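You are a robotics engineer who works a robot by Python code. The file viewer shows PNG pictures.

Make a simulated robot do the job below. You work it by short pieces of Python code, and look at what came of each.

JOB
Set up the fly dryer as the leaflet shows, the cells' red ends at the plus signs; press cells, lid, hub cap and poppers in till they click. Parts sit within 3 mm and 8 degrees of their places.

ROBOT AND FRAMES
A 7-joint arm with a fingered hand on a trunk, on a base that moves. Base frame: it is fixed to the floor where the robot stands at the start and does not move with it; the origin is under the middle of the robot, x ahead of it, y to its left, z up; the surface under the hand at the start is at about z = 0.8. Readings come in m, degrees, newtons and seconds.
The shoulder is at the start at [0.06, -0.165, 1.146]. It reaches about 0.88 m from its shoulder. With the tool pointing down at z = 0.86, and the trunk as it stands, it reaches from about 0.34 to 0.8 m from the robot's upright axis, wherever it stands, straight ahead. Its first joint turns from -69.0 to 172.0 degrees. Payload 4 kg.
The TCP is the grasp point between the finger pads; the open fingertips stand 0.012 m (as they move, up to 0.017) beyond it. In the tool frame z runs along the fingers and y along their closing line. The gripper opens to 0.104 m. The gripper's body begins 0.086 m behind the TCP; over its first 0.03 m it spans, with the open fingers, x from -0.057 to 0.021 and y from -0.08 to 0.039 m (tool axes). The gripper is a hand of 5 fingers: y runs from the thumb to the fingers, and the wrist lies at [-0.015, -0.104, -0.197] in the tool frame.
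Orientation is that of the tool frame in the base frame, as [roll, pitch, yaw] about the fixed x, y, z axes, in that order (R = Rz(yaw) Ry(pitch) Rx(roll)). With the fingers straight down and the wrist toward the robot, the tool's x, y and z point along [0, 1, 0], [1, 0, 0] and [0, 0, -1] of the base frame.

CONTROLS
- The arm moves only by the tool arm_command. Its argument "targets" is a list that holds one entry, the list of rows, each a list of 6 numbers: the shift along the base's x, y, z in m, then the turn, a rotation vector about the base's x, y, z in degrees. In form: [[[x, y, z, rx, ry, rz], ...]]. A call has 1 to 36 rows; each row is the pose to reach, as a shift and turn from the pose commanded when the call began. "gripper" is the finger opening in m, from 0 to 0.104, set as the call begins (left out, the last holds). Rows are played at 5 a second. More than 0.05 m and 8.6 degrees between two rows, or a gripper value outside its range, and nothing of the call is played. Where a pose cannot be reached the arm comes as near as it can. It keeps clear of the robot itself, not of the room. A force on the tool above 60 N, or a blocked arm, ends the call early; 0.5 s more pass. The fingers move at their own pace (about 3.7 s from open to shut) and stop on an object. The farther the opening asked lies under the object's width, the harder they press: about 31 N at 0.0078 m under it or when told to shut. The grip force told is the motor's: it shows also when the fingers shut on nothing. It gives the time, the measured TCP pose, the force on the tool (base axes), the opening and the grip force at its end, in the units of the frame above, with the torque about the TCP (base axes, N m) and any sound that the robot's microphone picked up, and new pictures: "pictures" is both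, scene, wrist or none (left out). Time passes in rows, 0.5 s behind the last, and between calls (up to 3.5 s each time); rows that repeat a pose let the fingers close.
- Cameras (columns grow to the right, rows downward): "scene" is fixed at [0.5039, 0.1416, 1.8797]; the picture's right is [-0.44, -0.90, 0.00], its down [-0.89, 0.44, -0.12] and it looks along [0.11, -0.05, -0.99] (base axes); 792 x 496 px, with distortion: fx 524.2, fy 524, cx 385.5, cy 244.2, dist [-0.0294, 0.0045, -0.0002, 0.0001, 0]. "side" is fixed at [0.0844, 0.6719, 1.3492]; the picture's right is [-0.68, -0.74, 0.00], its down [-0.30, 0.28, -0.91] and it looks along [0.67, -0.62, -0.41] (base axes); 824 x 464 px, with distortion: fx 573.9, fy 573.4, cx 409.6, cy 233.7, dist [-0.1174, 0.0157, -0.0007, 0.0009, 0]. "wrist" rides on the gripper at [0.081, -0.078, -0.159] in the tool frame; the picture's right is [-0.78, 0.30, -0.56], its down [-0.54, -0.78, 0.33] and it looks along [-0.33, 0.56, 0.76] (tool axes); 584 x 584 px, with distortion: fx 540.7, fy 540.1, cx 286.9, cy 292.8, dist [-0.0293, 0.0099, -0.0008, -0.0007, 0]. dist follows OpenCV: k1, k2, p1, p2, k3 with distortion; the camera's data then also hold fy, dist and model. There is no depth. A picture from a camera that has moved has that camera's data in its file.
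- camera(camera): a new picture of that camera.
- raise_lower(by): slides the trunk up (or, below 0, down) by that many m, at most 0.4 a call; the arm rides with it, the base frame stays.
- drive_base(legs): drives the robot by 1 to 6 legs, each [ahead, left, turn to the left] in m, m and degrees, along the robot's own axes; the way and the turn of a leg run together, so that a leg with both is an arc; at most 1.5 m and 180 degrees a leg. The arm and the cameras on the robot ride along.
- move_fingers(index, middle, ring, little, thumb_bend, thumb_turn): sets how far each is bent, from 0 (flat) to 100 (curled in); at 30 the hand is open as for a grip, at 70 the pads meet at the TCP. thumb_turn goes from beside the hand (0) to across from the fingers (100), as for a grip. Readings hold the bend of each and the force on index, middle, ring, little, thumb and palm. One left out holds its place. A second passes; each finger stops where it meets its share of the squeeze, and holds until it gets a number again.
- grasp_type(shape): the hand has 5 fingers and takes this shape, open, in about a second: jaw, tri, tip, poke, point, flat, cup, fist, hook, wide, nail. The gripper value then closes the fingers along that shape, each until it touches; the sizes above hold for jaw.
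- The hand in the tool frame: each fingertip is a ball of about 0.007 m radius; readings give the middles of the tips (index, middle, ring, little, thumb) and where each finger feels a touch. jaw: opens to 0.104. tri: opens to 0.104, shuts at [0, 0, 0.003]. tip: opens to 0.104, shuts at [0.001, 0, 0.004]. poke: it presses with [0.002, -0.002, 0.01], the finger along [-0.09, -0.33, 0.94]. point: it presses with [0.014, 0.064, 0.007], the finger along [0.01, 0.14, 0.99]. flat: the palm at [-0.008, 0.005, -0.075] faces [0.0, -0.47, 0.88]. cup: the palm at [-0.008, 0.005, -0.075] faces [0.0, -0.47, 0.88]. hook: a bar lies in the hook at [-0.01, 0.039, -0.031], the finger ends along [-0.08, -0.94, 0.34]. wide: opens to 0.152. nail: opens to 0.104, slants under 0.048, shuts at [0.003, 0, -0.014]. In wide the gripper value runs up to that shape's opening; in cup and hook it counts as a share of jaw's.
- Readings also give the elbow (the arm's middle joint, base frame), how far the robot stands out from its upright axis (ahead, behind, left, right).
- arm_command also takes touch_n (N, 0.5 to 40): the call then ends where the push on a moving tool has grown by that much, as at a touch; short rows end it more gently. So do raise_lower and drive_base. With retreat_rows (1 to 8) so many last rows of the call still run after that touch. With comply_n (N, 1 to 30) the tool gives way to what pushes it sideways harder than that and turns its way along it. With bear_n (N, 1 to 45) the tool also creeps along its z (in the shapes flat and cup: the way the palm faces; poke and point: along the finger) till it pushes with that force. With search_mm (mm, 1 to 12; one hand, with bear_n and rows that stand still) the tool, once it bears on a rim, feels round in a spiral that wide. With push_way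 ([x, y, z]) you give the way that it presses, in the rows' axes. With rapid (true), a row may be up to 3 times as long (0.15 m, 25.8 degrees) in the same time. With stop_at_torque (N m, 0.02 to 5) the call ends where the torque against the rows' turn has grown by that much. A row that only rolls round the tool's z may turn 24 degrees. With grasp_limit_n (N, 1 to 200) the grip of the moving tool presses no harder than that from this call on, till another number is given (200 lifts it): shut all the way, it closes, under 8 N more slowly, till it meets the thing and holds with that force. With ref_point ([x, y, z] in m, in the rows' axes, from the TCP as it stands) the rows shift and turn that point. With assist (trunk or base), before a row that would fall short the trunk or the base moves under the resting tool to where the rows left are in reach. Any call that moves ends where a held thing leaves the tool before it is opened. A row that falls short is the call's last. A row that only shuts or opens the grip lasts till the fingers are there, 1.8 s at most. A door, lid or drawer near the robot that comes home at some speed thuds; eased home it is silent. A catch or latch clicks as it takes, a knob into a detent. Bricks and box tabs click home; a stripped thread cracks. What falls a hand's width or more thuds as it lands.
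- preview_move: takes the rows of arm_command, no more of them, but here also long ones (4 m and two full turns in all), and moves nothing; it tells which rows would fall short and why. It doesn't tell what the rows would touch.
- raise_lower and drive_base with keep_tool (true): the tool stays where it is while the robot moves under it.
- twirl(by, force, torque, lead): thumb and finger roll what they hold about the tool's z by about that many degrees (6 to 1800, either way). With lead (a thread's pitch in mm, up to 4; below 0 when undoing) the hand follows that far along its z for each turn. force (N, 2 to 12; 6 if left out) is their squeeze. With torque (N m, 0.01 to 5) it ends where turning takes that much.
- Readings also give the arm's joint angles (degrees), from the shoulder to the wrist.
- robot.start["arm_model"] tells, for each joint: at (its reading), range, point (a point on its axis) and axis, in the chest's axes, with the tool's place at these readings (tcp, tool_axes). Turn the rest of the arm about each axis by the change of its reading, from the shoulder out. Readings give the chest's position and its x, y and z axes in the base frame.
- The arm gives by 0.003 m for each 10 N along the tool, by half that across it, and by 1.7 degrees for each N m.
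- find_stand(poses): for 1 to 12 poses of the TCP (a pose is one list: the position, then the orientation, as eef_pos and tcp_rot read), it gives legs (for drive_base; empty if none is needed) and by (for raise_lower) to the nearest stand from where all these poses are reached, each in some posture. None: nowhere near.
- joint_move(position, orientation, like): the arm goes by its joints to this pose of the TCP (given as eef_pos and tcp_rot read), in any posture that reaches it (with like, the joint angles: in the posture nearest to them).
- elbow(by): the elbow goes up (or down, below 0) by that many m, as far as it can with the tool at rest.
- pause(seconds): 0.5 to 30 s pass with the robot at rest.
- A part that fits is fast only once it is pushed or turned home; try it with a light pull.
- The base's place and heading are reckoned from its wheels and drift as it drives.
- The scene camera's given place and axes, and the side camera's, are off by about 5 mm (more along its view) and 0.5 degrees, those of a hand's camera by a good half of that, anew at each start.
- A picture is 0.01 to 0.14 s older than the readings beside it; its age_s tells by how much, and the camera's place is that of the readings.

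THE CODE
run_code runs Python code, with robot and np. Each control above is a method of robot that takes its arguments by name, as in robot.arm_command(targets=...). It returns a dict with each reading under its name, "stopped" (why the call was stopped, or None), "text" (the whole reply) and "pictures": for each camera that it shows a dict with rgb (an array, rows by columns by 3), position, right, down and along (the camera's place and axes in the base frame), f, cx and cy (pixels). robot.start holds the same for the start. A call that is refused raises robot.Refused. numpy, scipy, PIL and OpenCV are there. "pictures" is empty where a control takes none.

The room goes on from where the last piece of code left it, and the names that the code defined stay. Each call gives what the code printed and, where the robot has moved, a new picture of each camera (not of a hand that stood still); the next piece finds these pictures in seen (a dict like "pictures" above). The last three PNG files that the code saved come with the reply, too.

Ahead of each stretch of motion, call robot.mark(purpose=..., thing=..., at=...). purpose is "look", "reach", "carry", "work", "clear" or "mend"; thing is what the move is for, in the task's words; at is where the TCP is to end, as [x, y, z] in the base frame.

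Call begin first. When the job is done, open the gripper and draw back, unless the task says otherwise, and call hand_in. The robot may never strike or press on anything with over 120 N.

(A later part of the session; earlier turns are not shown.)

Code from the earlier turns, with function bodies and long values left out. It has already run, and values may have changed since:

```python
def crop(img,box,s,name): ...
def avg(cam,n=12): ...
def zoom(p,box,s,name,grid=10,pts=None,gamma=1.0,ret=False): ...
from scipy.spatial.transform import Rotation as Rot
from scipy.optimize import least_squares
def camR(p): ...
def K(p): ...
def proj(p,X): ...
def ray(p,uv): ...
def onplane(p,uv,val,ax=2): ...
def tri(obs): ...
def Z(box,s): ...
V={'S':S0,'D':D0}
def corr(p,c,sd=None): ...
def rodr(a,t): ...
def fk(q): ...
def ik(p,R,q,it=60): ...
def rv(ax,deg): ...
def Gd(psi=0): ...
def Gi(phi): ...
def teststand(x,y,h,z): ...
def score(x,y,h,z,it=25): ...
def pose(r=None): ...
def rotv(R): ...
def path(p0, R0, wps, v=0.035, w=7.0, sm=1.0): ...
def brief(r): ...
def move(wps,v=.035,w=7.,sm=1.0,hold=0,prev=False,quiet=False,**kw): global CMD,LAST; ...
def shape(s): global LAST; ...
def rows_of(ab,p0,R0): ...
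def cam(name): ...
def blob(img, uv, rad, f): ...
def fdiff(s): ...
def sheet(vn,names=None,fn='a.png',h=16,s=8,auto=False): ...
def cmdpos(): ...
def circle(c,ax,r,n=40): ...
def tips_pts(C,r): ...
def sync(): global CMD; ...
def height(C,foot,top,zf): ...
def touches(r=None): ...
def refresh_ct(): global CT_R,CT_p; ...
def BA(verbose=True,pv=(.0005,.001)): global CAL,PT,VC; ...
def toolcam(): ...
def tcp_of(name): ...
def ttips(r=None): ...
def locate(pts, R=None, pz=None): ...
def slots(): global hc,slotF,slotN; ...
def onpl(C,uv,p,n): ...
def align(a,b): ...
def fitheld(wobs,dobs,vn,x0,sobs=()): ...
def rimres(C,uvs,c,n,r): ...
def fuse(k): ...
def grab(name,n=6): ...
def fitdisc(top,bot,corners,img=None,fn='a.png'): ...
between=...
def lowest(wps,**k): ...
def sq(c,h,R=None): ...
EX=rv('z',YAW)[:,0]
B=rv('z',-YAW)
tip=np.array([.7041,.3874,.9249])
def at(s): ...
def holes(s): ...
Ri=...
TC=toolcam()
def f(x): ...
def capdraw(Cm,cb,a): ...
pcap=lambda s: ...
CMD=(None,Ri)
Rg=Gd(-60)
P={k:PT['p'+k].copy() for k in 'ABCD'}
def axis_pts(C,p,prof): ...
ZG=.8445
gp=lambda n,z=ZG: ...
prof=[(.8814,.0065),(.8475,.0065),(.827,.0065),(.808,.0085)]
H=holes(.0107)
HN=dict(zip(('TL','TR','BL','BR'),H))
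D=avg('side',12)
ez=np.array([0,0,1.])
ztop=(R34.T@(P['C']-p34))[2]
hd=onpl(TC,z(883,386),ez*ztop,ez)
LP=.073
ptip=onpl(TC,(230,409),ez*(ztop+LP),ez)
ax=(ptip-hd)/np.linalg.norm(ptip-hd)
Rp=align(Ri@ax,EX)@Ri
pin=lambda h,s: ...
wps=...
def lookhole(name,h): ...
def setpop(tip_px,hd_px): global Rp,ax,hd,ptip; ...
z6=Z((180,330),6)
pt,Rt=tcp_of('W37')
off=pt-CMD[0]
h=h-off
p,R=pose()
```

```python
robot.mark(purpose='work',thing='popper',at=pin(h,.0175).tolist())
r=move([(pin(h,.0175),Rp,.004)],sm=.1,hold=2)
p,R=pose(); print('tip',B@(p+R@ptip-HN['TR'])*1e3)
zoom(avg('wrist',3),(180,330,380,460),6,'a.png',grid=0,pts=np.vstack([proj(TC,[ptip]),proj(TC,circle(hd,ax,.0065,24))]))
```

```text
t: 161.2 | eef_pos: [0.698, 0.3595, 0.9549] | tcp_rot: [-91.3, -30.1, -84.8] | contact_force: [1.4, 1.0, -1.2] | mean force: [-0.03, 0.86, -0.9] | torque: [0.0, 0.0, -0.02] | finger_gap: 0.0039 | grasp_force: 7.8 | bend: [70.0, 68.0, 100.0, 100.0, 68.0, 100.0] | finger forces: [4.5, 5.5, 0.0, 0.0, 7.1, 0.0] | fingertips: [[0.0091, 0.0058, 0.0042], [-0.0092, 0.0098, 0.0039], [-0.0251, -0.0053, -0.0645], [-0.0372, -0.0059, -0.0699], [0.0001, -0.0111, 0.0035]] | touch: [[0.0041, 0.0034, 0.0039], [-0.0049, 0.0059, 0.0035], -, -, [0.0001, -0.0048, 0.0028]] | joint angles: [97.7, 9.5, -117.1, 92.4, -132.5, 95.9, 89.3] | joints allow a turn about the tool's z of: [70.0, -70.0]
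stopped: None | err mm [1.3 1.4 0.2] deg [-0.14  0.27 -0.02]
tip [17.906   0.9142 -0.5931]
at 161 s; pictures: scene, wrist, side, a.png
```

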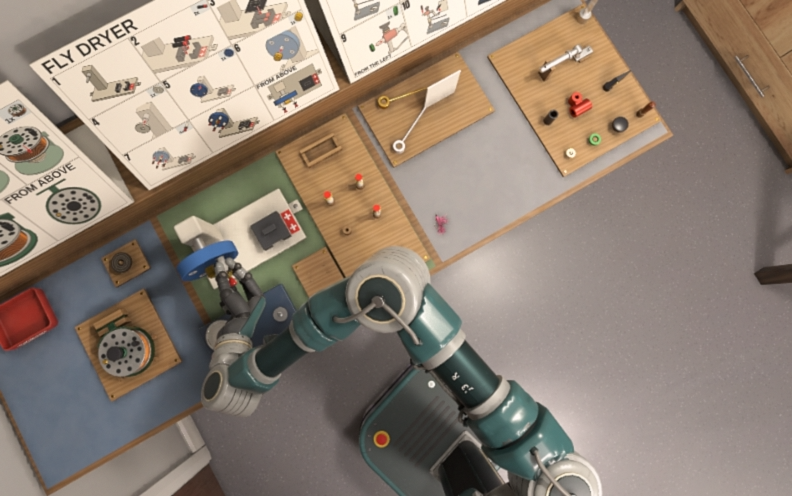

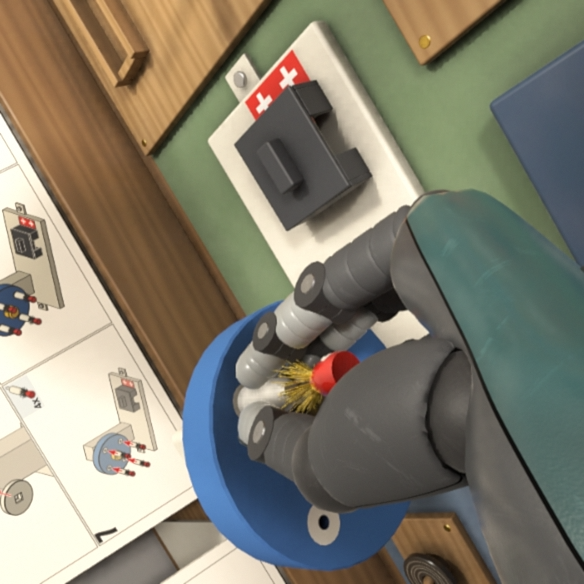

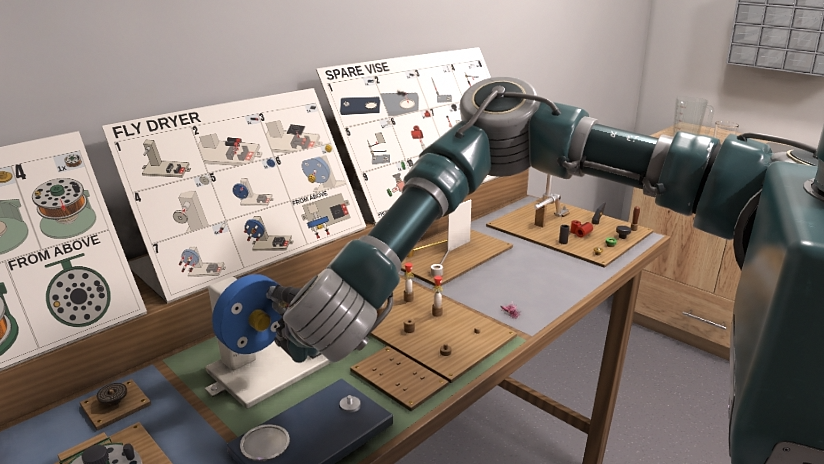

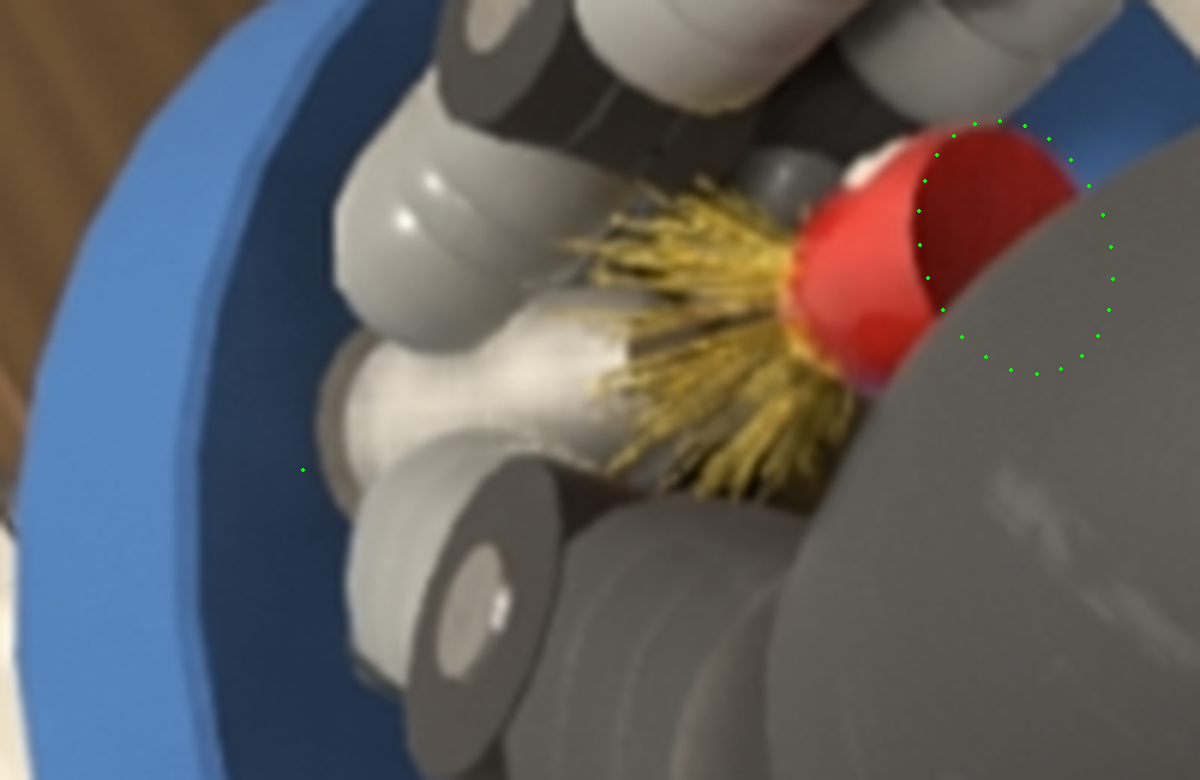

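```python
r=move([(pin(h,.0153),Rp,.004)],sm=.1,hold=2)
p,R=pose(); print('tip',B@(p+R@ptip-HN['TR'])*1e3)
zoom(avg('wrist',3),(180,330,380,460),6,'a.png',grid=0,pts=np.vstack([proj(TC,[ptip]),proj(TC,circle(hd,ax,.0065,24))]))
```

```text
t: 161.8 | eef_pos: [0.6975, 0.3596, 0.955] | tcp_rot: [-91.3, -30.0, -84.9] | contact_force: [3.5, 0.6, -1.3] | mean force: [2.84, 1.35, -1.46] | torque: [0.01, -0.02, 0.04] | finger_gap: 0.0038 | grasp_force: 8.0 | bend: [70.0, 68.0, 100.0, 100.0, 68.0, 100.0] | finger forces: [4.1, 5.8, 0.0, 0.0, 6.5, 0.0] | fingertips: [[0.0091, 0.0058, 0.0042], [-0.0092, 0.0098, 0.0039], [-0.0251, -0.0053, -0.0645], [-0.0372, -0.0059, -0.0699], [0.0001, -0.0111, 0.0035]] | touch: [[0.0037, 0.0031, 0.0036], [-0.0048, 0.0063, 0.0033], -, -, [-0.0003, -0.0052, 0.0034]] | joint angles: [97.7, 9.5, -117.0, 92.6, -132.4, 96.1, 89.5] | joints allow a turn about the tool's z of: [70.0, -70.0]
stopped: None | err mm [3.  1.6 0.3] deg [-0.04  0.28 -0.12]
tip [17.415   0.9865 -0.4927]
at 162 s; pictures: scene, wrist, side, a.png
```

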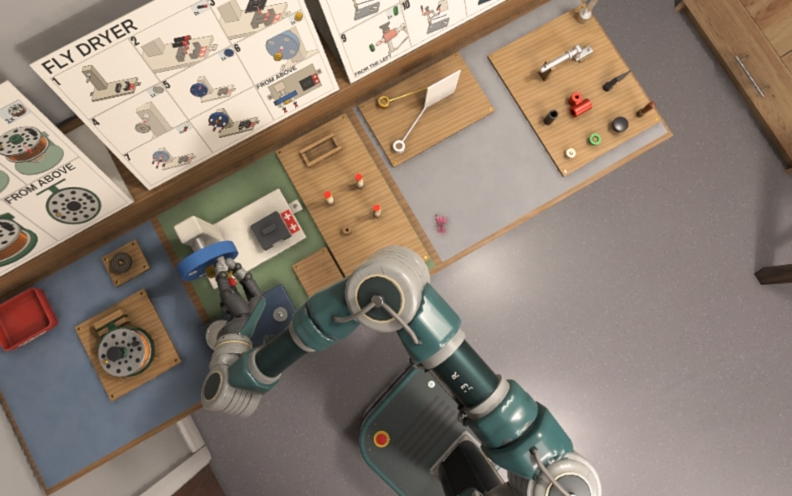

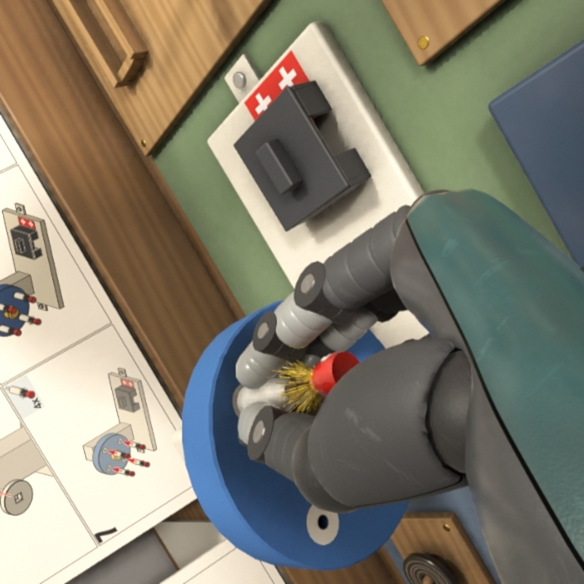

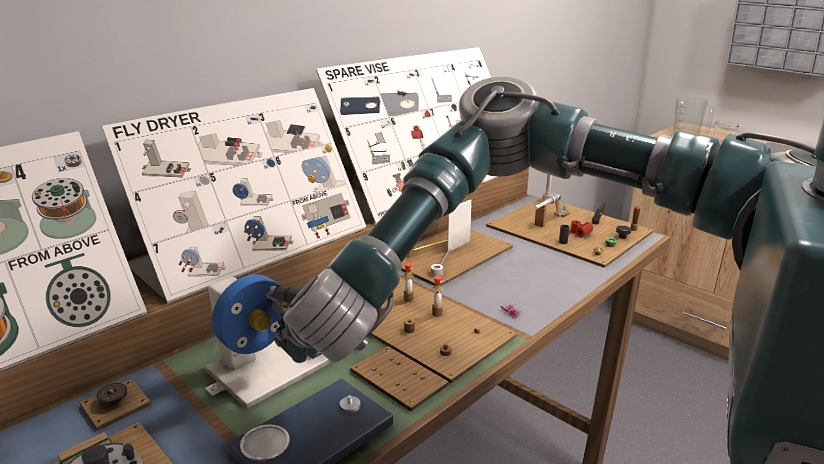

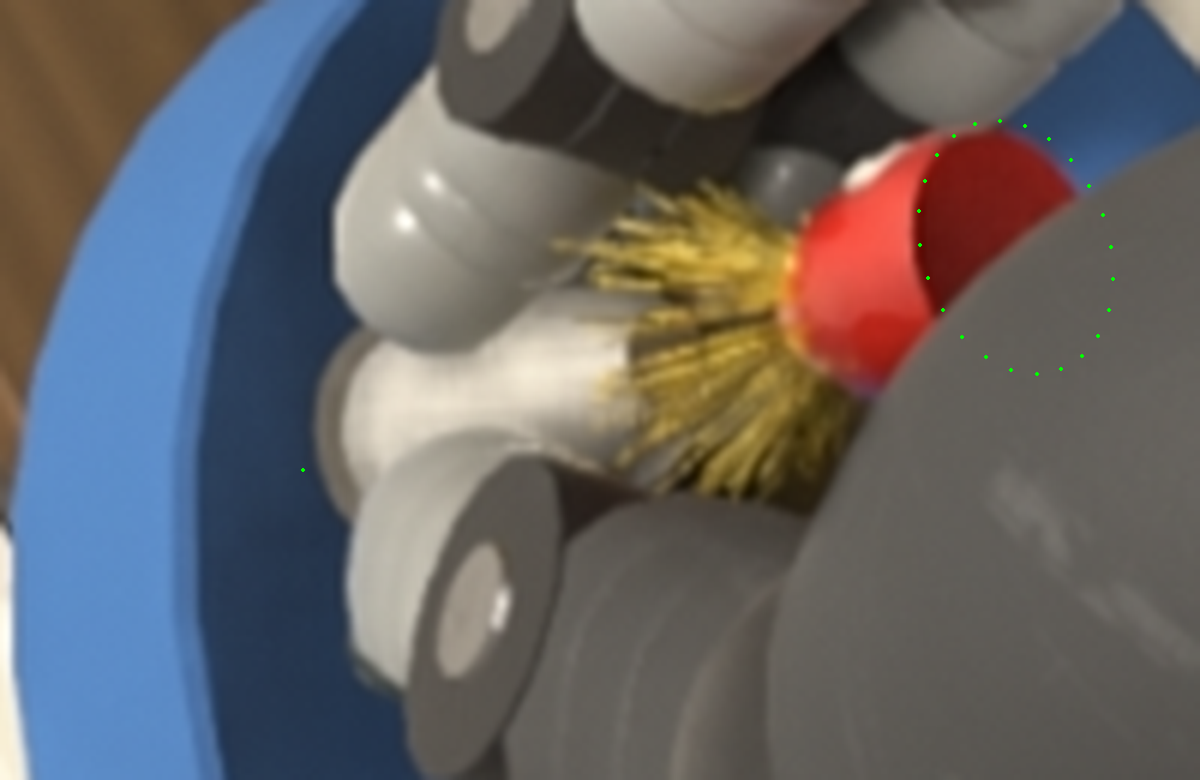

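```python
po=np.array([.0002,.0012,0])
def leave_and_reach(n,name,gap=.028,prev=False):
    back=CMD[0]-.07*EX
    wps=[(back,Rp,.018),(np.array([.622,.27,max(back[2],.935)]),between(Rg,Rp,.6),.035),(gp(n,.945)+[-.02,.03,0],between(Rg,Rp,.06)),(gp(n,.928),Rg,.02),(gp(n),Rg,.014)]
    lowest(wps)
    if prev: move(wps,prev=True); return
    robot.mark(purpose='clear',thing='popper',at=back.tolist())
    r=move([(CMD[0],None)],sm=.1,hold=1,gripper=gap,quiet=True); print(r['finger_gap'],r['finger forces'])
    assert max(r['finger forces'])<1 and r['finger_gap']>gap-.003
    robot.mark(purpose='reach',thing='popper',at=gp(n).tolist())
    r=move(wps)
    lookgrip(n,name)
def lookgrip(n,name):
    global ztop
    grab(name); C=cam(name); pt,Rt=tcp_of(name); print('axis in tool',Rt.T@(np.r_[P[n][:2],.841]-pt)); ztop=(Rt.T@(P[n]-pt))[2]
    zoom(V[name],(170,290,400,500),5,'a.png',grid=0,pts=np.vstack([axis_pts(C,P[n],prof)]))
    D=avg('side',10); zoom(D,(205,268,315,368),9,'b.png',grid=0,pts=np.vstack([proj(VC['D'],H),proj(VC['D'],H-.0545*EX)]))
leave_and_reach('D','W38',prev=True)
for n in 'AB': print(robot.find_stand(poses=[list(gp(n))+list(Rot.from_matrix(Rg).as_euler('xyz',degrees=True))])['text'])
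```

```text
lowest z of wrist, cam, knuckles.. [1.0402 1.0035 0.8745 0.8845 0.8924 0.9545 0.9545] max x [0.6147 0.7092 0.6636 0.7315 0.6581 0.6572 0.592 ]
30 rows; every row is in reach
fingertips at the last pose, as now bent (base frame): [[0.695, 0.067, 0.84], [0.682, 0.054, 0.84], [0.661, 0.057, 0.909], [0.65, 0.052, 0.914], [0.678, 0.076, 0.841]]
legs: []
by: 0.0
legs: []
by: 0.0
at 162 s; pictures: scene, wrist, side
```

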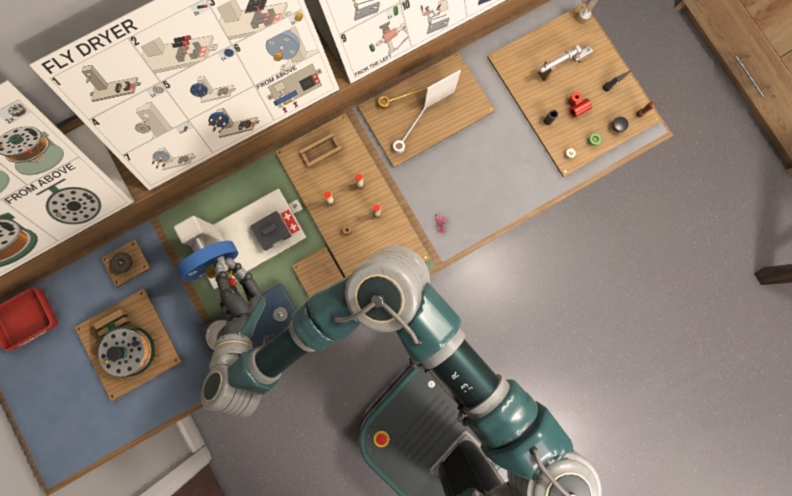

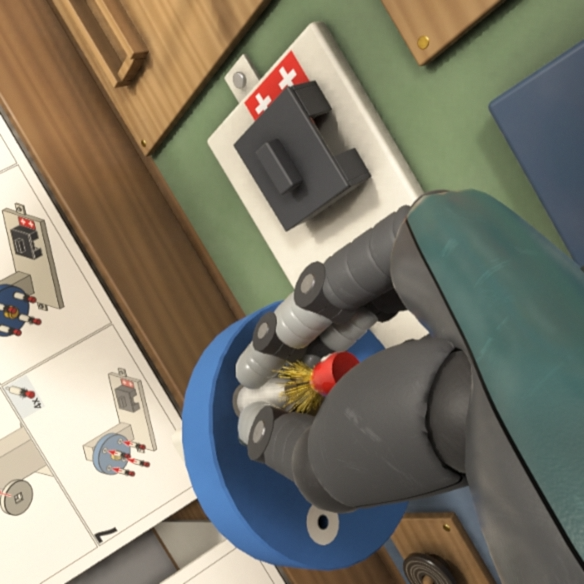

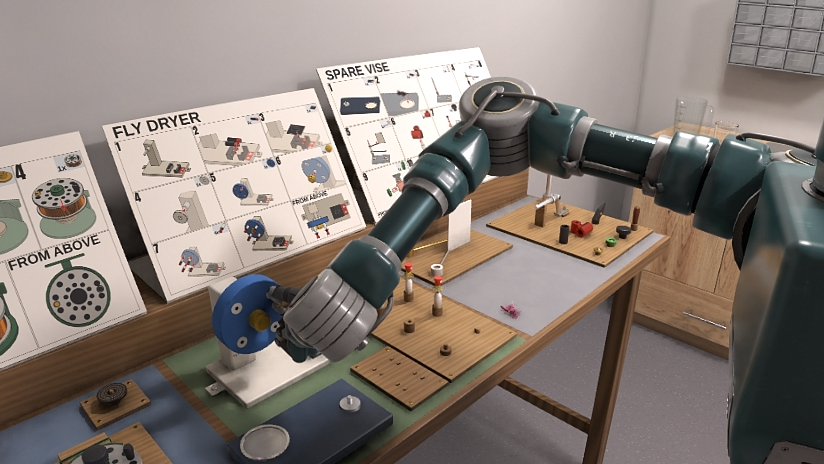

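```python
leave_and_reach('D','W38')
```

```text
lowest z of wrist, cam, knuckles.. [1.0402 1.0035 0.8745 0.8845 0.8924 0.9545 0.9545] max x [0.6147 0.7092 0.6636 0.7315 0.6581 0.6572 0.592 ]
stopped: None | err mm [1.9 1.  0.1] deg [-0.04  0.28 -0.12]
0.0262 [0.0, 0.1, 0.1, 0.0, 0.0, 0.0]
t: 170.4 | eef_pos: [0.6847, 0.067, 0.8452] | tcp_rot: [-179.9, 0.0, 33.5] | contact_force: [0.3, 1.4, -0.5] | torque: [0.0, 0.01, 0.0] | finger_gap: 0.0262 | grasp_force: 0.1 | bend: [59.0, 59.0, 95.0, 96.0, 60.0, 100.0] | finger forces: [0.0, 0.0, 0.0, 0.0, 0.1, 0.0] | fingertips: [[0.0089, 0.0207, 0.0047], [-0.008, 0.0216, 0.004], [-0.0248, -0.0071, -0.0555], [-0.0362, -0.0075, -0.0623], [-0.0001, -0.0222, 0.0029]] | joint angles: [100.4, 50.8, -121.9, 102.9, -117.6, 89.8, -46.8] | joints allow a turn about the tool's z of: [250.0, -90.0]
stopped: None | err mm [0.2 0.4 0.7] deg [0.08 0.06 0.1 ]
axis in tool [-0.0005  0.0017  0.0033]
at 170 s; pictures: scene, wrist, side, a.png, b.png
```

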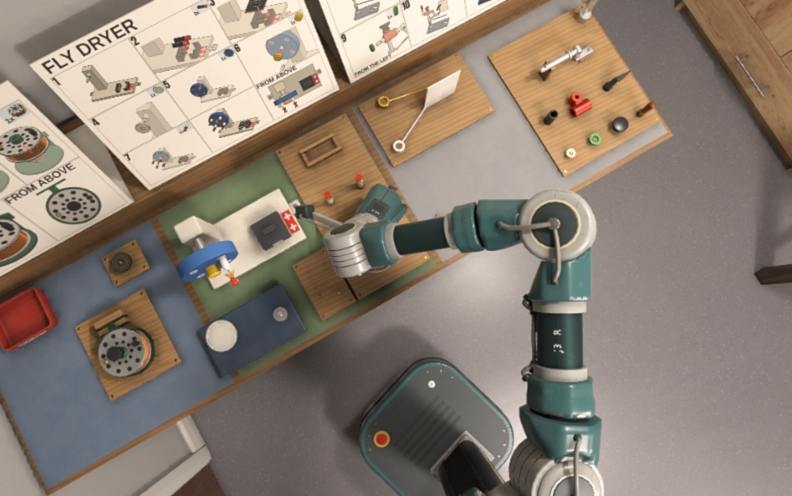

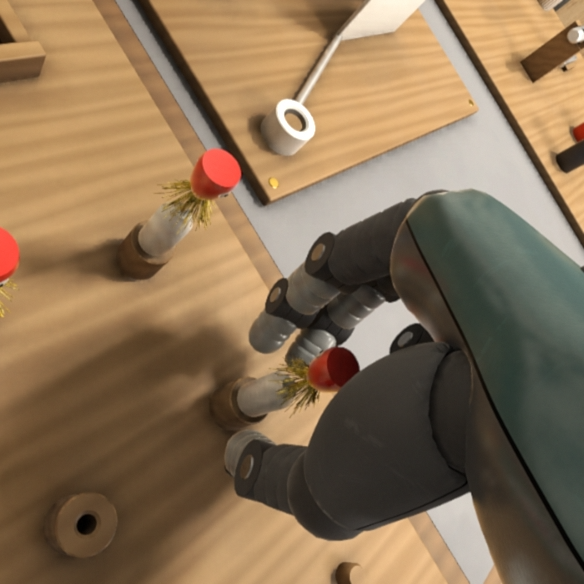

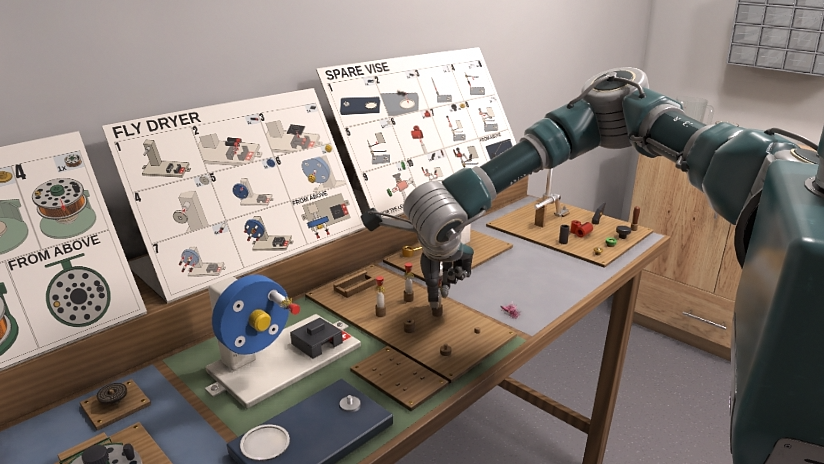

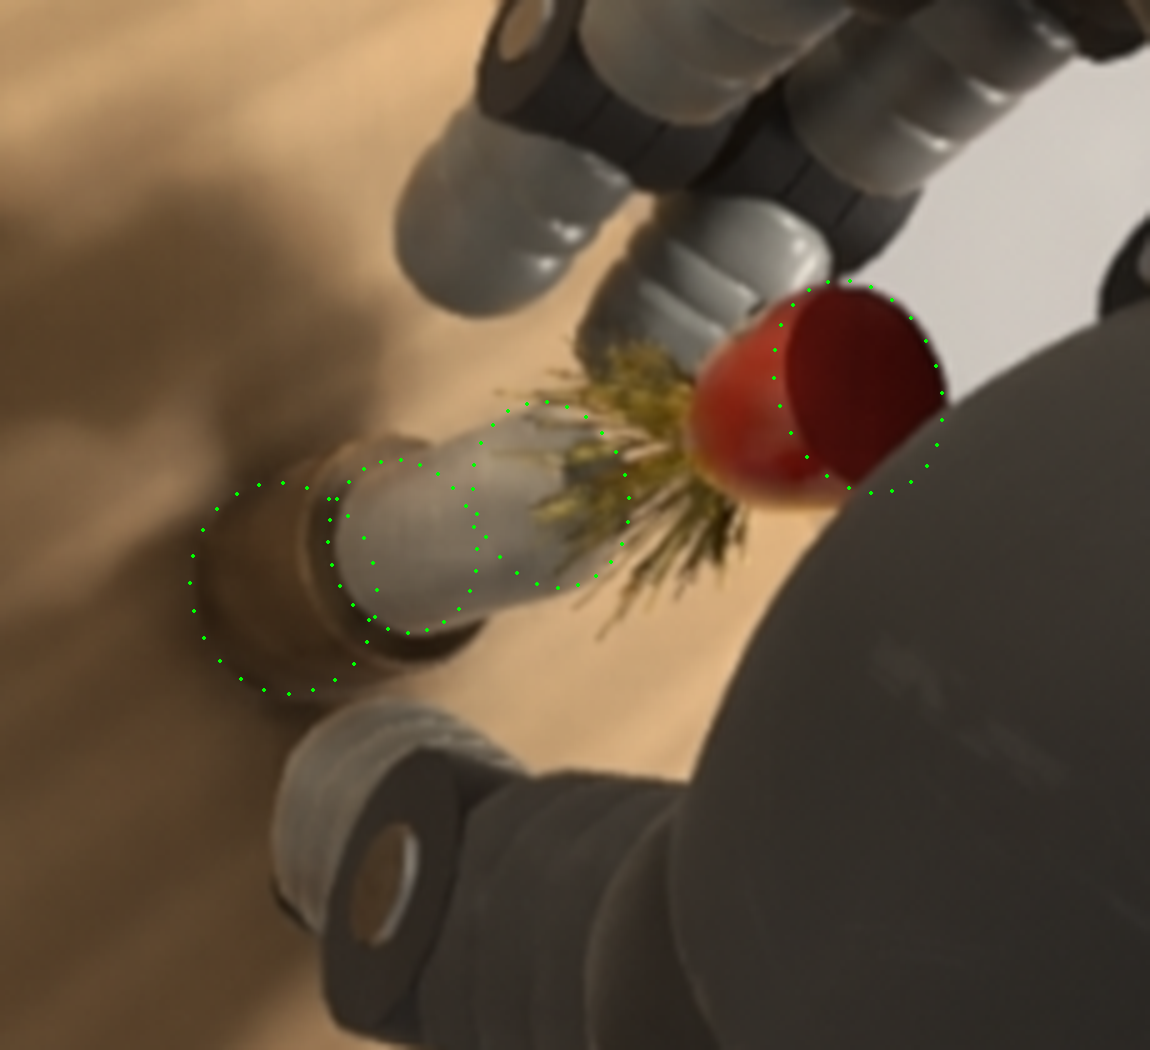

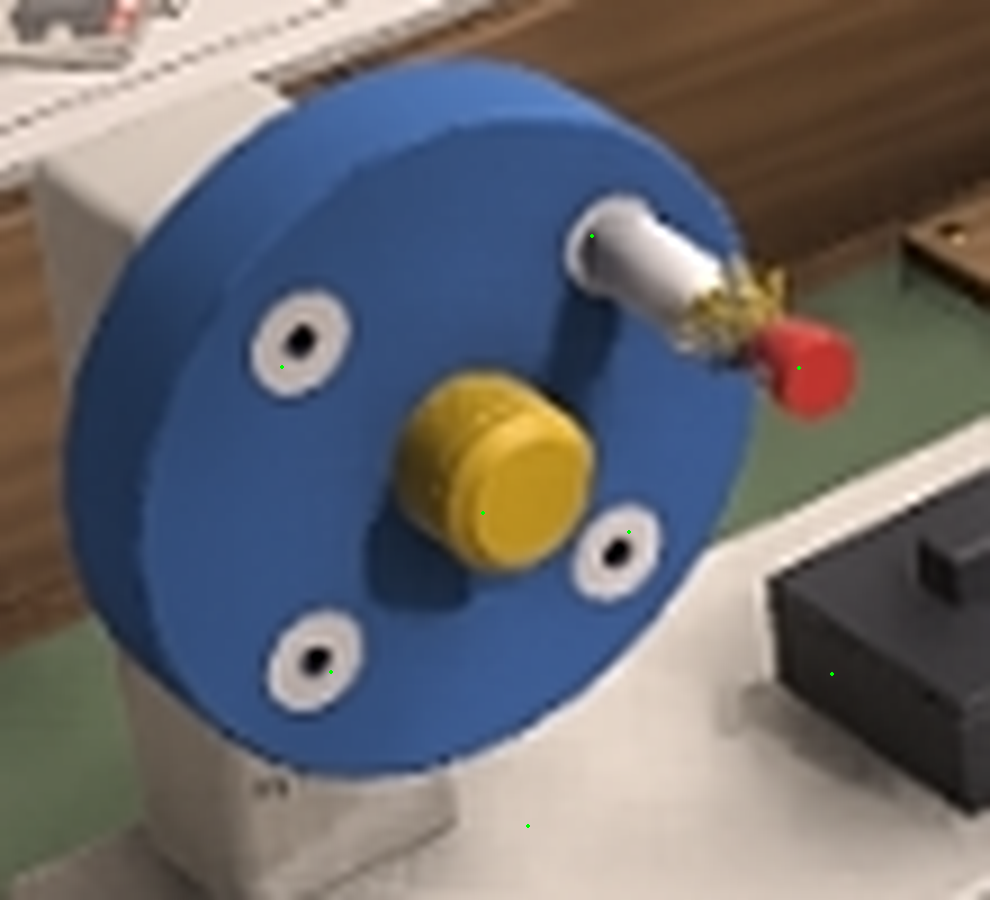

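```python
import cv2
HL={'TL':(1,1),'TR':(-1,1),'BL':(1,-1),'BR':(-1,-1)}
def ringc(img,u,rad):
    g=img['rgbf'][...,0] if 'rgbf' in img else img['rgb'][...,0].astype(float); u=np.array(u,float)
    for it in range(6):
        yy,xx=np.mgrid[int(u[1])-rad-2:int(u[1])+rad+3,int(u[0])-rad-2:int(u[0])+rad+3]
        m=(xx-u[0])**2+(yy-u[1])**2<=rad**2; w=np.clip(g[yy,xx][m].max()*.75-g[yy,xx],0,None)*m
        u=np.array([(w*xx).sum(),(w*yy).sum()])/w.sum()
    return u
def wheelpts(x):
    R=B.T@Rot.from_rotvec(x[3:6]).as_matrix(); c=tip+.0107*EX+B.T@x[:3]
    d={k:c+R@np.array([0,a*.027,b*.027]) for k,(a,b) in HL.items()}
    d.update({k+'h':c+R@np.array([-.055,a*.027,b*.027]) for k,(a,b) in HL.items()}); d['n']=R[:,0]; return d
def fitwheel(obs):
    f=lambda x:np.concatenate([(proj(Cm,[wheelpts(x)[k]])[0]-u)/sg for Cm,k,u,sg in obs]+[x[:3]/.0005,x[4:6]/.03])
    s=least_squares(f,np.zeros(6),x_scale=.001); print('wheel shift mm',np.round(s.x[:3]*1e3,1),'rot deg',np.round(np.degrees(s.x[3:]),1),'res',np.round(s.fun[:-5],1)); return wheelpts(s.x)
D=avg('side',12); S=avg('scene',12); zd=Z((205,268),9)
obs=[(VC['D'],k,ringc(D,zd(*u),3),.25) for k,u in(('TL',(300,342)),('BL',(316,660)),('BR',(616,552)))]+[(VC['D'],'TRh',zd(815,375),.4)]
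WH=fitwheel(obs)
zoom(S,(170,225,260,300),11,'a.png',grid=0,pts=proj(VC['S'],[WH[k] for k in('TL','TR','BL','BR','TRh')]))
```

```text
wheel shift mm [-0.  -0.3  0.1] rot deg [ 6.2  0.5 -0.1] res [-0.8 -0.  -0.4  0.2  0.2 -0.   1.1  0.1]
at 170 s; pictures: a.png
```

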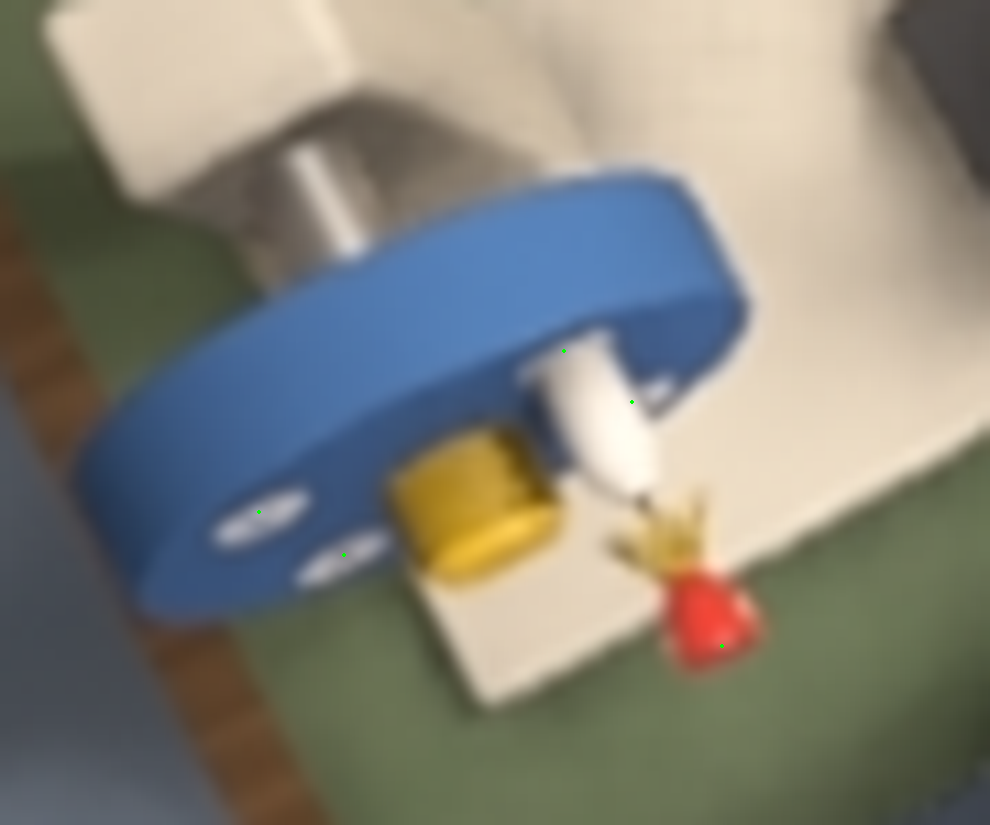

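```python
knob,res=tri([(VC['D'],(350,402)),(VC['S'],(280,314))]); print('knob',knob,res)
HS=np.array([(0,-10,3,9),(1,-14,-18,10),(2,-24,-45,13),(0,-30,-75,22),(9,8,4,7),(10,20,-14,8),(12,32,-32,9),(12,30,-65,11),(-9,9,4,7),(-9,22,-14,8),(-9,36,-33,9),(-9,32,-65,11),(-28,8,-22,9),(-26,-10,-40,8),(-28,28,-65,11),(-45,5,-35,9),(-40,-12,-50,8),(-48,22,-70,10),(81,-78,-159,25),(-15,-104,-197,55),(-2,2,33,3),(-2,2,14,6.5)])*1e-3
def segd(X,a,b):
    t=np.clip((X-a)@(b-a)/((b-a)@(b-a)),0,1); return np.linalg.norm(X-(a+t[...,None]*(b-a)),axis=-1)
def clear(wps,placed,standing,held=True,start=None):
    ab=path(*(start or CMD),[(w[0],w[1],(w[2] if len(w)>2 else .035)/4) for w in wps],w=7/4,sm=4); hs=HS if held else HS[:-2]
    X=np.array([p+hs[:,:3]@R.T for p,R in ab]); o={}
    for k in placed: o[k]=(WH[k],WH[k]-.05*EX,.007)
    for n in standing: o[n]=(P[n]-[0,0,.005],P[n]-[0,0,.07],.007)
    o['knob']=(knob-[0,0,.02],knob,.016); o['hub']=(tip+.0107*EX,tip+.003*EX,.013)
    print({k:(round(float((segd(X,a,b)-r-hs[:,3]).min()*1e3)),int((segd(X,a,b)-r-hs[:,3]).min(0).argmin())) for k,(a,b,r) in o.items()},'low z at end',(X[-1,:,2]-hs[:,3]).min())
Ri=Gi(66.2); print(rotv(Ri@Gi(60).T))
ptip=np.array([-.002,.002,ztop+LP]); Rp=Ri
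def carry_wps(n,k):
    return [(gp(n,ZG+.024),Rg,.008),(gp(n,ZG+.055),Rg,.018),(np.array([.66,max(.15,P[n][1]+.04),.925]),between(Rg,Rp,.15),.03),(np.array([.612,.27,max(.925,WH[k][2])]),between(Rg,Rp,.65)),(pin(WH[k],-.068),Rp),(pin(WH[k],-.010),Rp,.016)]
wps=carry_wps('D','BR'); clear(wps,['TR'],'AB'); lowest(wps); move(wps,prev=True)
```

```text
knob [0.5873 0.3289 0.8251] [array([0., 0.]), array([-0., -0.])]
[ 6.1891  0.3677 -0.    ]
{'TR': (25, 1), 'A': (68, 4), 'B': (33, 6), 'knob': (16, 10), 'hub': (23, 20)} low z at end 0.8483855340248941
lowest z of wrist, cam, knuckles.. [0.987  1.0019 0.8287 0.8556 0.8379 0.9566 0.9477] max x [0.6147 0.7092 0.6636 0.7315 0.6581 0.6572 0.592 ]
29 rows; every row is in reach
fingertips at the last pose, as now bent (base frame): [[0.675, 0.344, 0.882], [0.674, 0.36, 0.874], [0.614, 0.383, 0.894], [0.606, 0.394, 0.89], [0.673, 0.37, 0.918]]
at 170 s; pictures: scene, wrist, side
```

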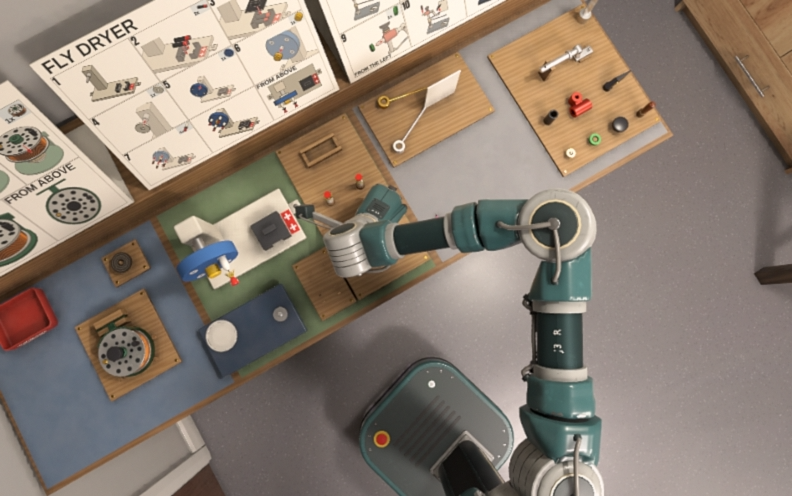

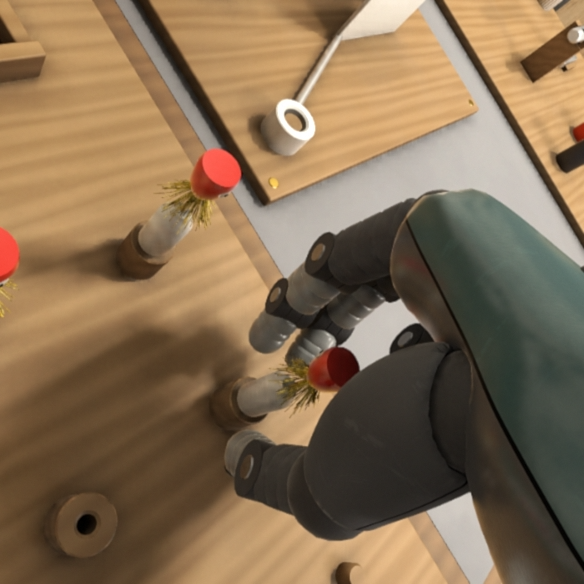

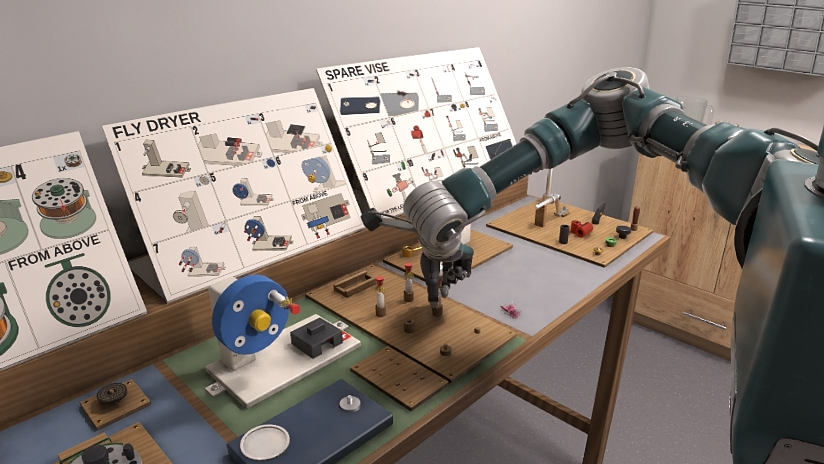

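```python
def lookhole(name,k):
    h=WH[k]; grab(name); C=cam(name); pt,Rt=tcp_of(name)
    zoom(V[name],(180,330,380,460),6,'a.png',grid=0,pts=np.vstack([proj(C,[WH[j] for j in HL]),proj(TC,[ptip]),proj(TC,circle(hd,ax,.0065,24))]))
    S=avg('scene',8); u=proj(VC['S'],[h])[0]
    zoom(S,(u[0]-25,u[1]-15,u[0]+45,u[1]+55),12,'b.png',grid=0,pts=proj(VC['S'],[h,pt+Rt@ptip,pt+Rt@hd]))
    zz=lambda u:np.round((np.array(u)-[180,330]+.5)*6)
    print('zoom px: hole',zz(proj(C,[h])),'tip',zz(proj(TC,[ptip])),'head',zz(proj(TC,[hd])),'tip-hole',B@(pt+Rt@ptip-h)*1e3,'pt-CMD',(pt-CMD[0])*1e3)
def grip_and_carry(n,k,name,wps):
    r=move([(CMD[0],None)],sm=.1,hold=2,gripper=0.0,grasp_limit_n=8,quiet=True); ff=r['finger forces']; print(r['finger_gap'],ff,r['fingertips'])
    if not(min(ff[0],ff[1],ff[4])>1 and .002<r['finger_gap']<.008): print('grip not as expected'); return
    robot.mark(purpose='carry',thing='popper',at=pin(WH[k],.018).tolist())
    r=move(wps); lookhole(name,k)
grip_and_carry('D','BR','W39',wps)
```

```text
stopped: None | err mm [0.5 0.4 0.8] deg [-0.  -0.   0.1]
0.0043 [4.2, 4.0, 0.0, 0.1, 6.8, 0.0] [[0.0093, 0.0069, 0.0054], [-0.0095, 0.0088, 0.0035], [-0.0251, -0.0071, -0.0635], [-0.0357, -0.008, -0.0688], [-0.0001, -0.0118, 0.0029]]
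t: 178.5 | eef_pos: [0.6705, 0.3601, 0.8981] | tcp_rot: [-90.3, -23.7, -86.4] | contact_force: [0.3, 0.1, 0.6] | torque: [-0.01, -0.01, 0.02] | finger_gap: 0.0039 | grasp_force: 7.9 | bend: [69.0, 68.0, 100.0, 100.0, 67.0, 100.0] | finger forces: [3.8, 4.2, 0.2, 0.0, 7.1, 0.1] | fingertips: [[0.0084, 0.0071, 0.0038], [-0.0095, 0.0088, 0.0035], [-0.0249, -0.004, -0.0657], [-0.0368, -0.0057, -0.0713], [-0.0001, -0.0118, 0.0029]] | touch: [[0.0047, 0.0038, 0.0042], [-0.0047, 0.005, 0.0033], -, -, [-0.0003, -0.006, 0.0032]] | joint angles: [90.1, 8.9, -116.9, 93.6, -139.0, 96.3, 99.3] | joints allow a turn about the tool's z of: [50.0, -70.0]
stopped: None | err mm [0.3 0.1 0.2] deg [0.08 0.28 0.08]
zoom px: hole [[247. 491.]] tip [[306. 470.]] head [[1018.  246.]] tip-hole [-9.5622 -0.2124  0.4752] pt-CMD [ 0.4573 -0.1814  0.5831]
at 179 s; pictures: scene, wrist, side, a.png, b.png
```

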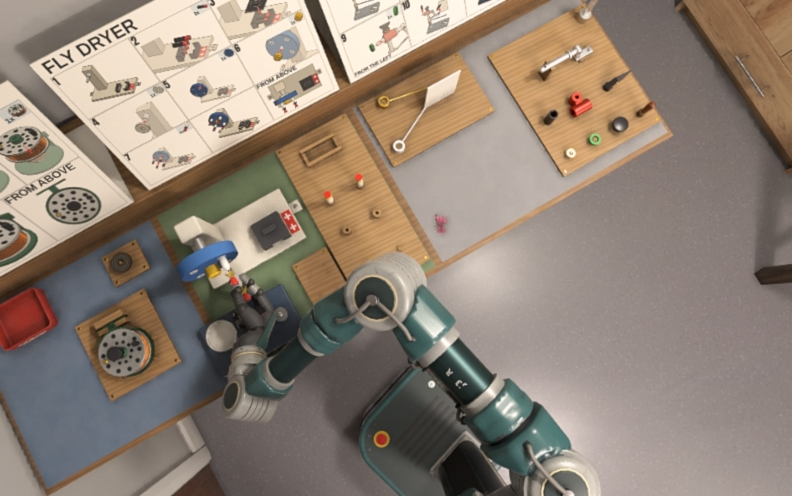

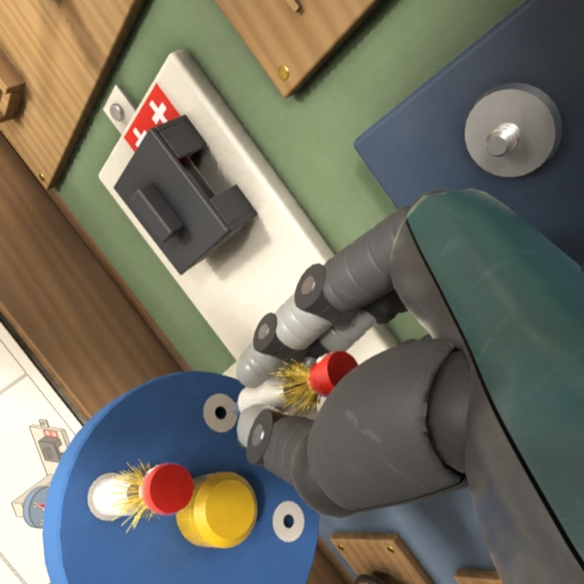

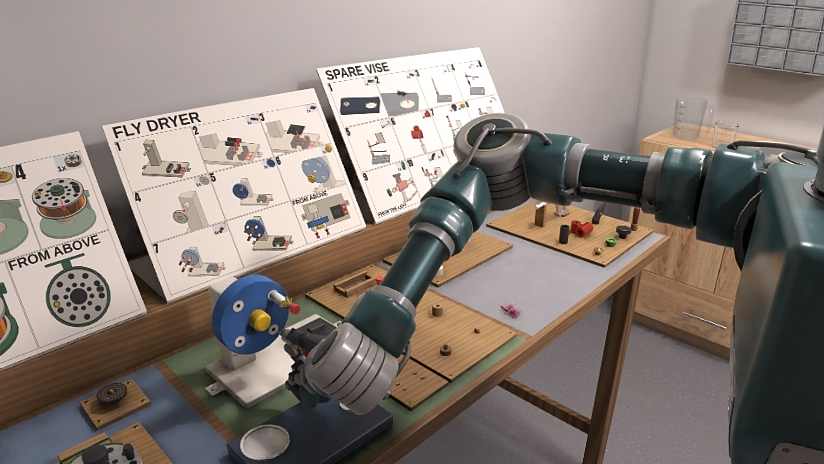

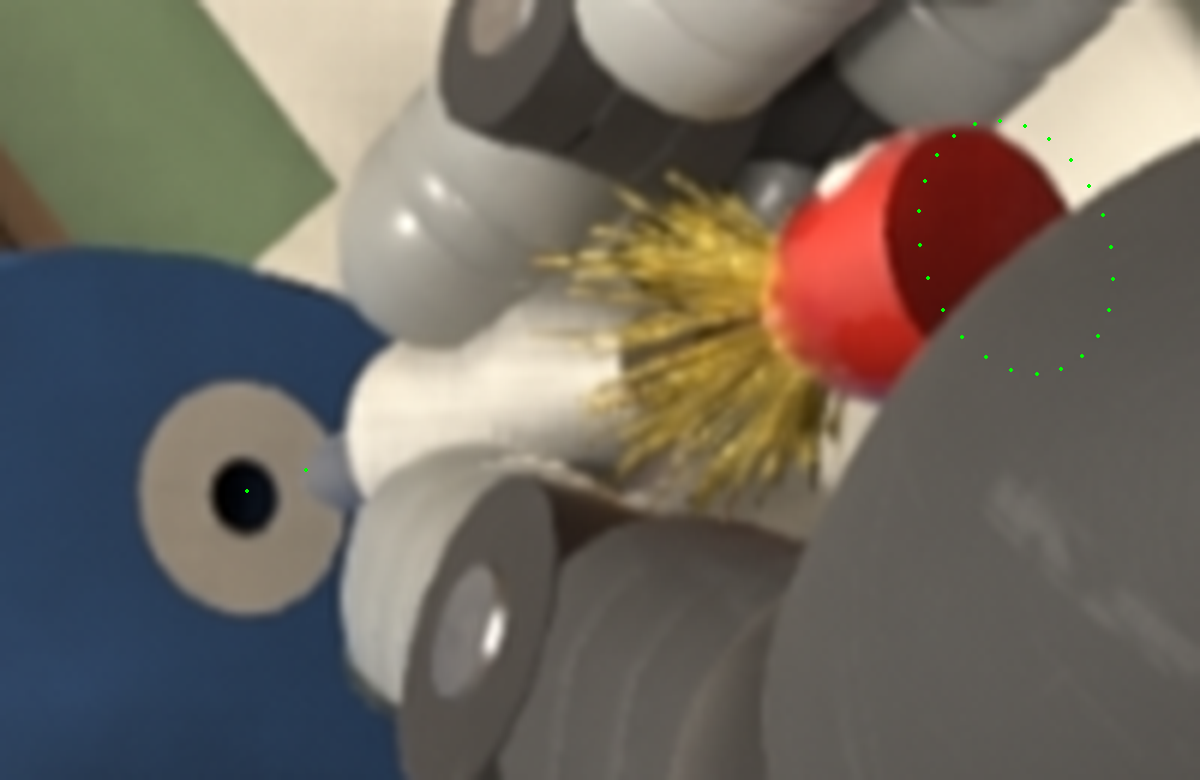

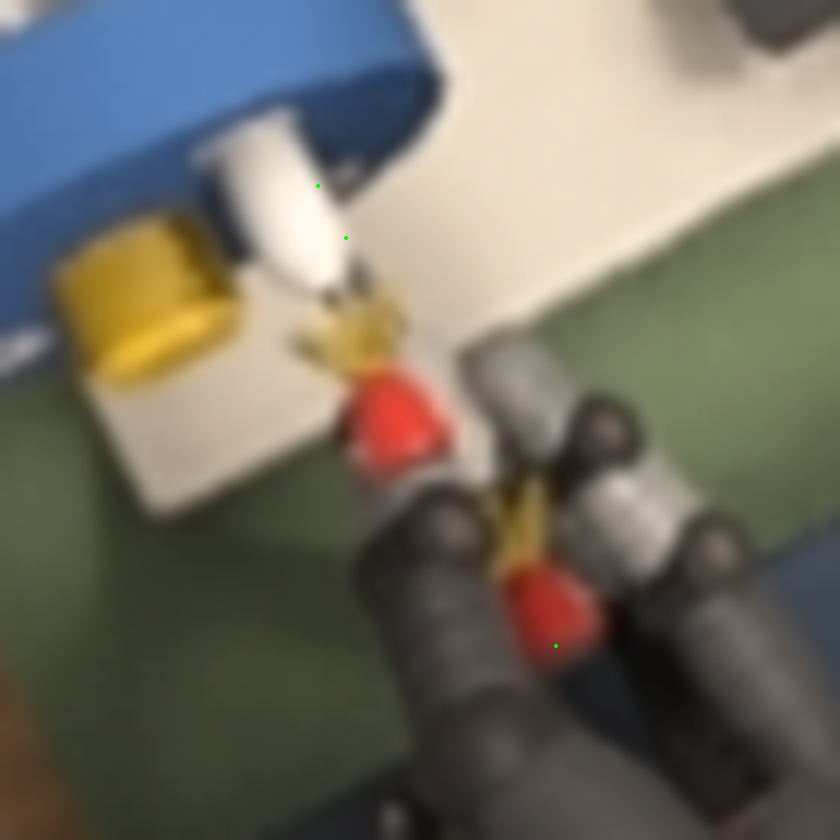

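```python
def insert(name,k,tipz,hdz,holez,smax=.021):
    global h
    setpop(z6(*tipz),z6(*hdz))
    pt,Rt=tcp_of(name); off=pt-CMD[0]
    h=onpl(cam(name),z6(*holez),WH[k],EX); print('hole seen - model',(h-WH[k])*1e3); h=h-off
    r=move([(pin(h,-.004),Rp,.005),(pin(h,smax),Rp,.004)],sm=.2,touch_n=5)
    p,R=pose(); print('tip',B@(p+R@ptip-WH[k])*1e3); return 'snap' in r['text'] and not r['stopped']
def pull(k,s=.0153,d=0):
    robot.mark(purpose='work',thing='popper',at=(pin(h,s)+d).tolist())
    r=move([(pin(h,s)+d,Rp,.003)],sm=.1,hold=2)
    p,R=pose(); print('tip',B@(p+R@ptip-WH[k])*1e3)
def showheld(): zoom(avg('wrist',3),(180,330,380,460),6,'a.png',grid=0,pts=np.vstack([proj(TC,[ptip]),proj(TC,circle(hd,ax,.0065,24))]))
if insert('W39','BR',(309,483),(986,251),(245,496)): pull('BR')
showheld()
```

```text
tip [-2.5542  1.3387 35.8725] head [ -1.7175   0.7005 -37.1275] tilt [-0.6567  0.5009]
hole seen - model [-0.0094  0.1575  0.3322]
t: 180.5 | eef_pos: [0.7002, 0.3613, 0.8958] | tcp_rot: [-89.4, -23.7, -87.4] | contact_force: [-3.6, -2.2, -0.4] | torque: [-0.01, 0.05, -0.02] | finger_gap: 0.0035 | grasp_force: 7.5 | bend: [68.0, 68.0, 100.0, 100.0, 67.0, 100.0] | finger forces: [4.4, 4.4, 0.1, 0.0, 7.1, 0.0] | fingertips: [[0.009, 0.0078, 0.0046], [-0.0095, 0.0088, 0.0035], [-0.0249, -0.004, -0.0657], [-0.0368, -0.0057, -0.0713], [0.0013, -0.011, 0.003]] | touch: [[0.0054, 0.0041, 0.004], [-0.0048, 0.005, 0.004], -, -, [0.0008, -0.0056, 0.0031]] | joint angles: [89.7, 8.9, -117.2, 88.2, -140.0, 92.8, 96.7] | joints allow a turn about the tool's z of: [50.0, -80.0] | heard: snap
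stopped: None | err mm [-0.4 -0.4 -1. ] deg [ 0.09  0.18 -0.16]
tip [20.0923 -0.0924 -1.3563]
t: 181.5 | eef_pos: [0.697, 0.3619, 0.8965] | tcp_rot: [-89.4, -23.5, -87.3] | contact_force: [3.2, 0.0, -0.1] | mean force: [2.49, 0.05, 0.21] | torque: [0.02, 0.02, 0.01] | finger_gap: 0.0031 | grasp_force: 8.5 | bend: [68.0, 68.0, 100.0, 100.0, 67.0, 100.0] | finger forces: [3.4, 3.6, 0.2, 0.0, 6.7, 0.0] | fingertips: [[0.0082, 0.0069, 0.0044], [-0.0095, 0.0088, 0.0035], [-0.0249, -0.004, -0.0657], [-0.0368, -0.0057, -0.0713], [0.0013, -0.011, 0.003]] | touch: [[0.0054, 0.0038, 0.0049], [-0.0051, 0.0055, 0.004], -, -, [0.0011, -0.0061, 0.0029]] | joint angles: [89.7, 8.9, -117.2, 88.9, -140.1, 93.4, 97.2] | joints allow a turn about the tool's z of: [50.0, -70.0]
stopped: None | err mm [ 2.1  0.5 -0.3] deg [ 0.29  0.19 -0.06]
tip [16.931   0.7656 -0.6495]
at 182 s; pictures: scene, wrist, side, a.png
```

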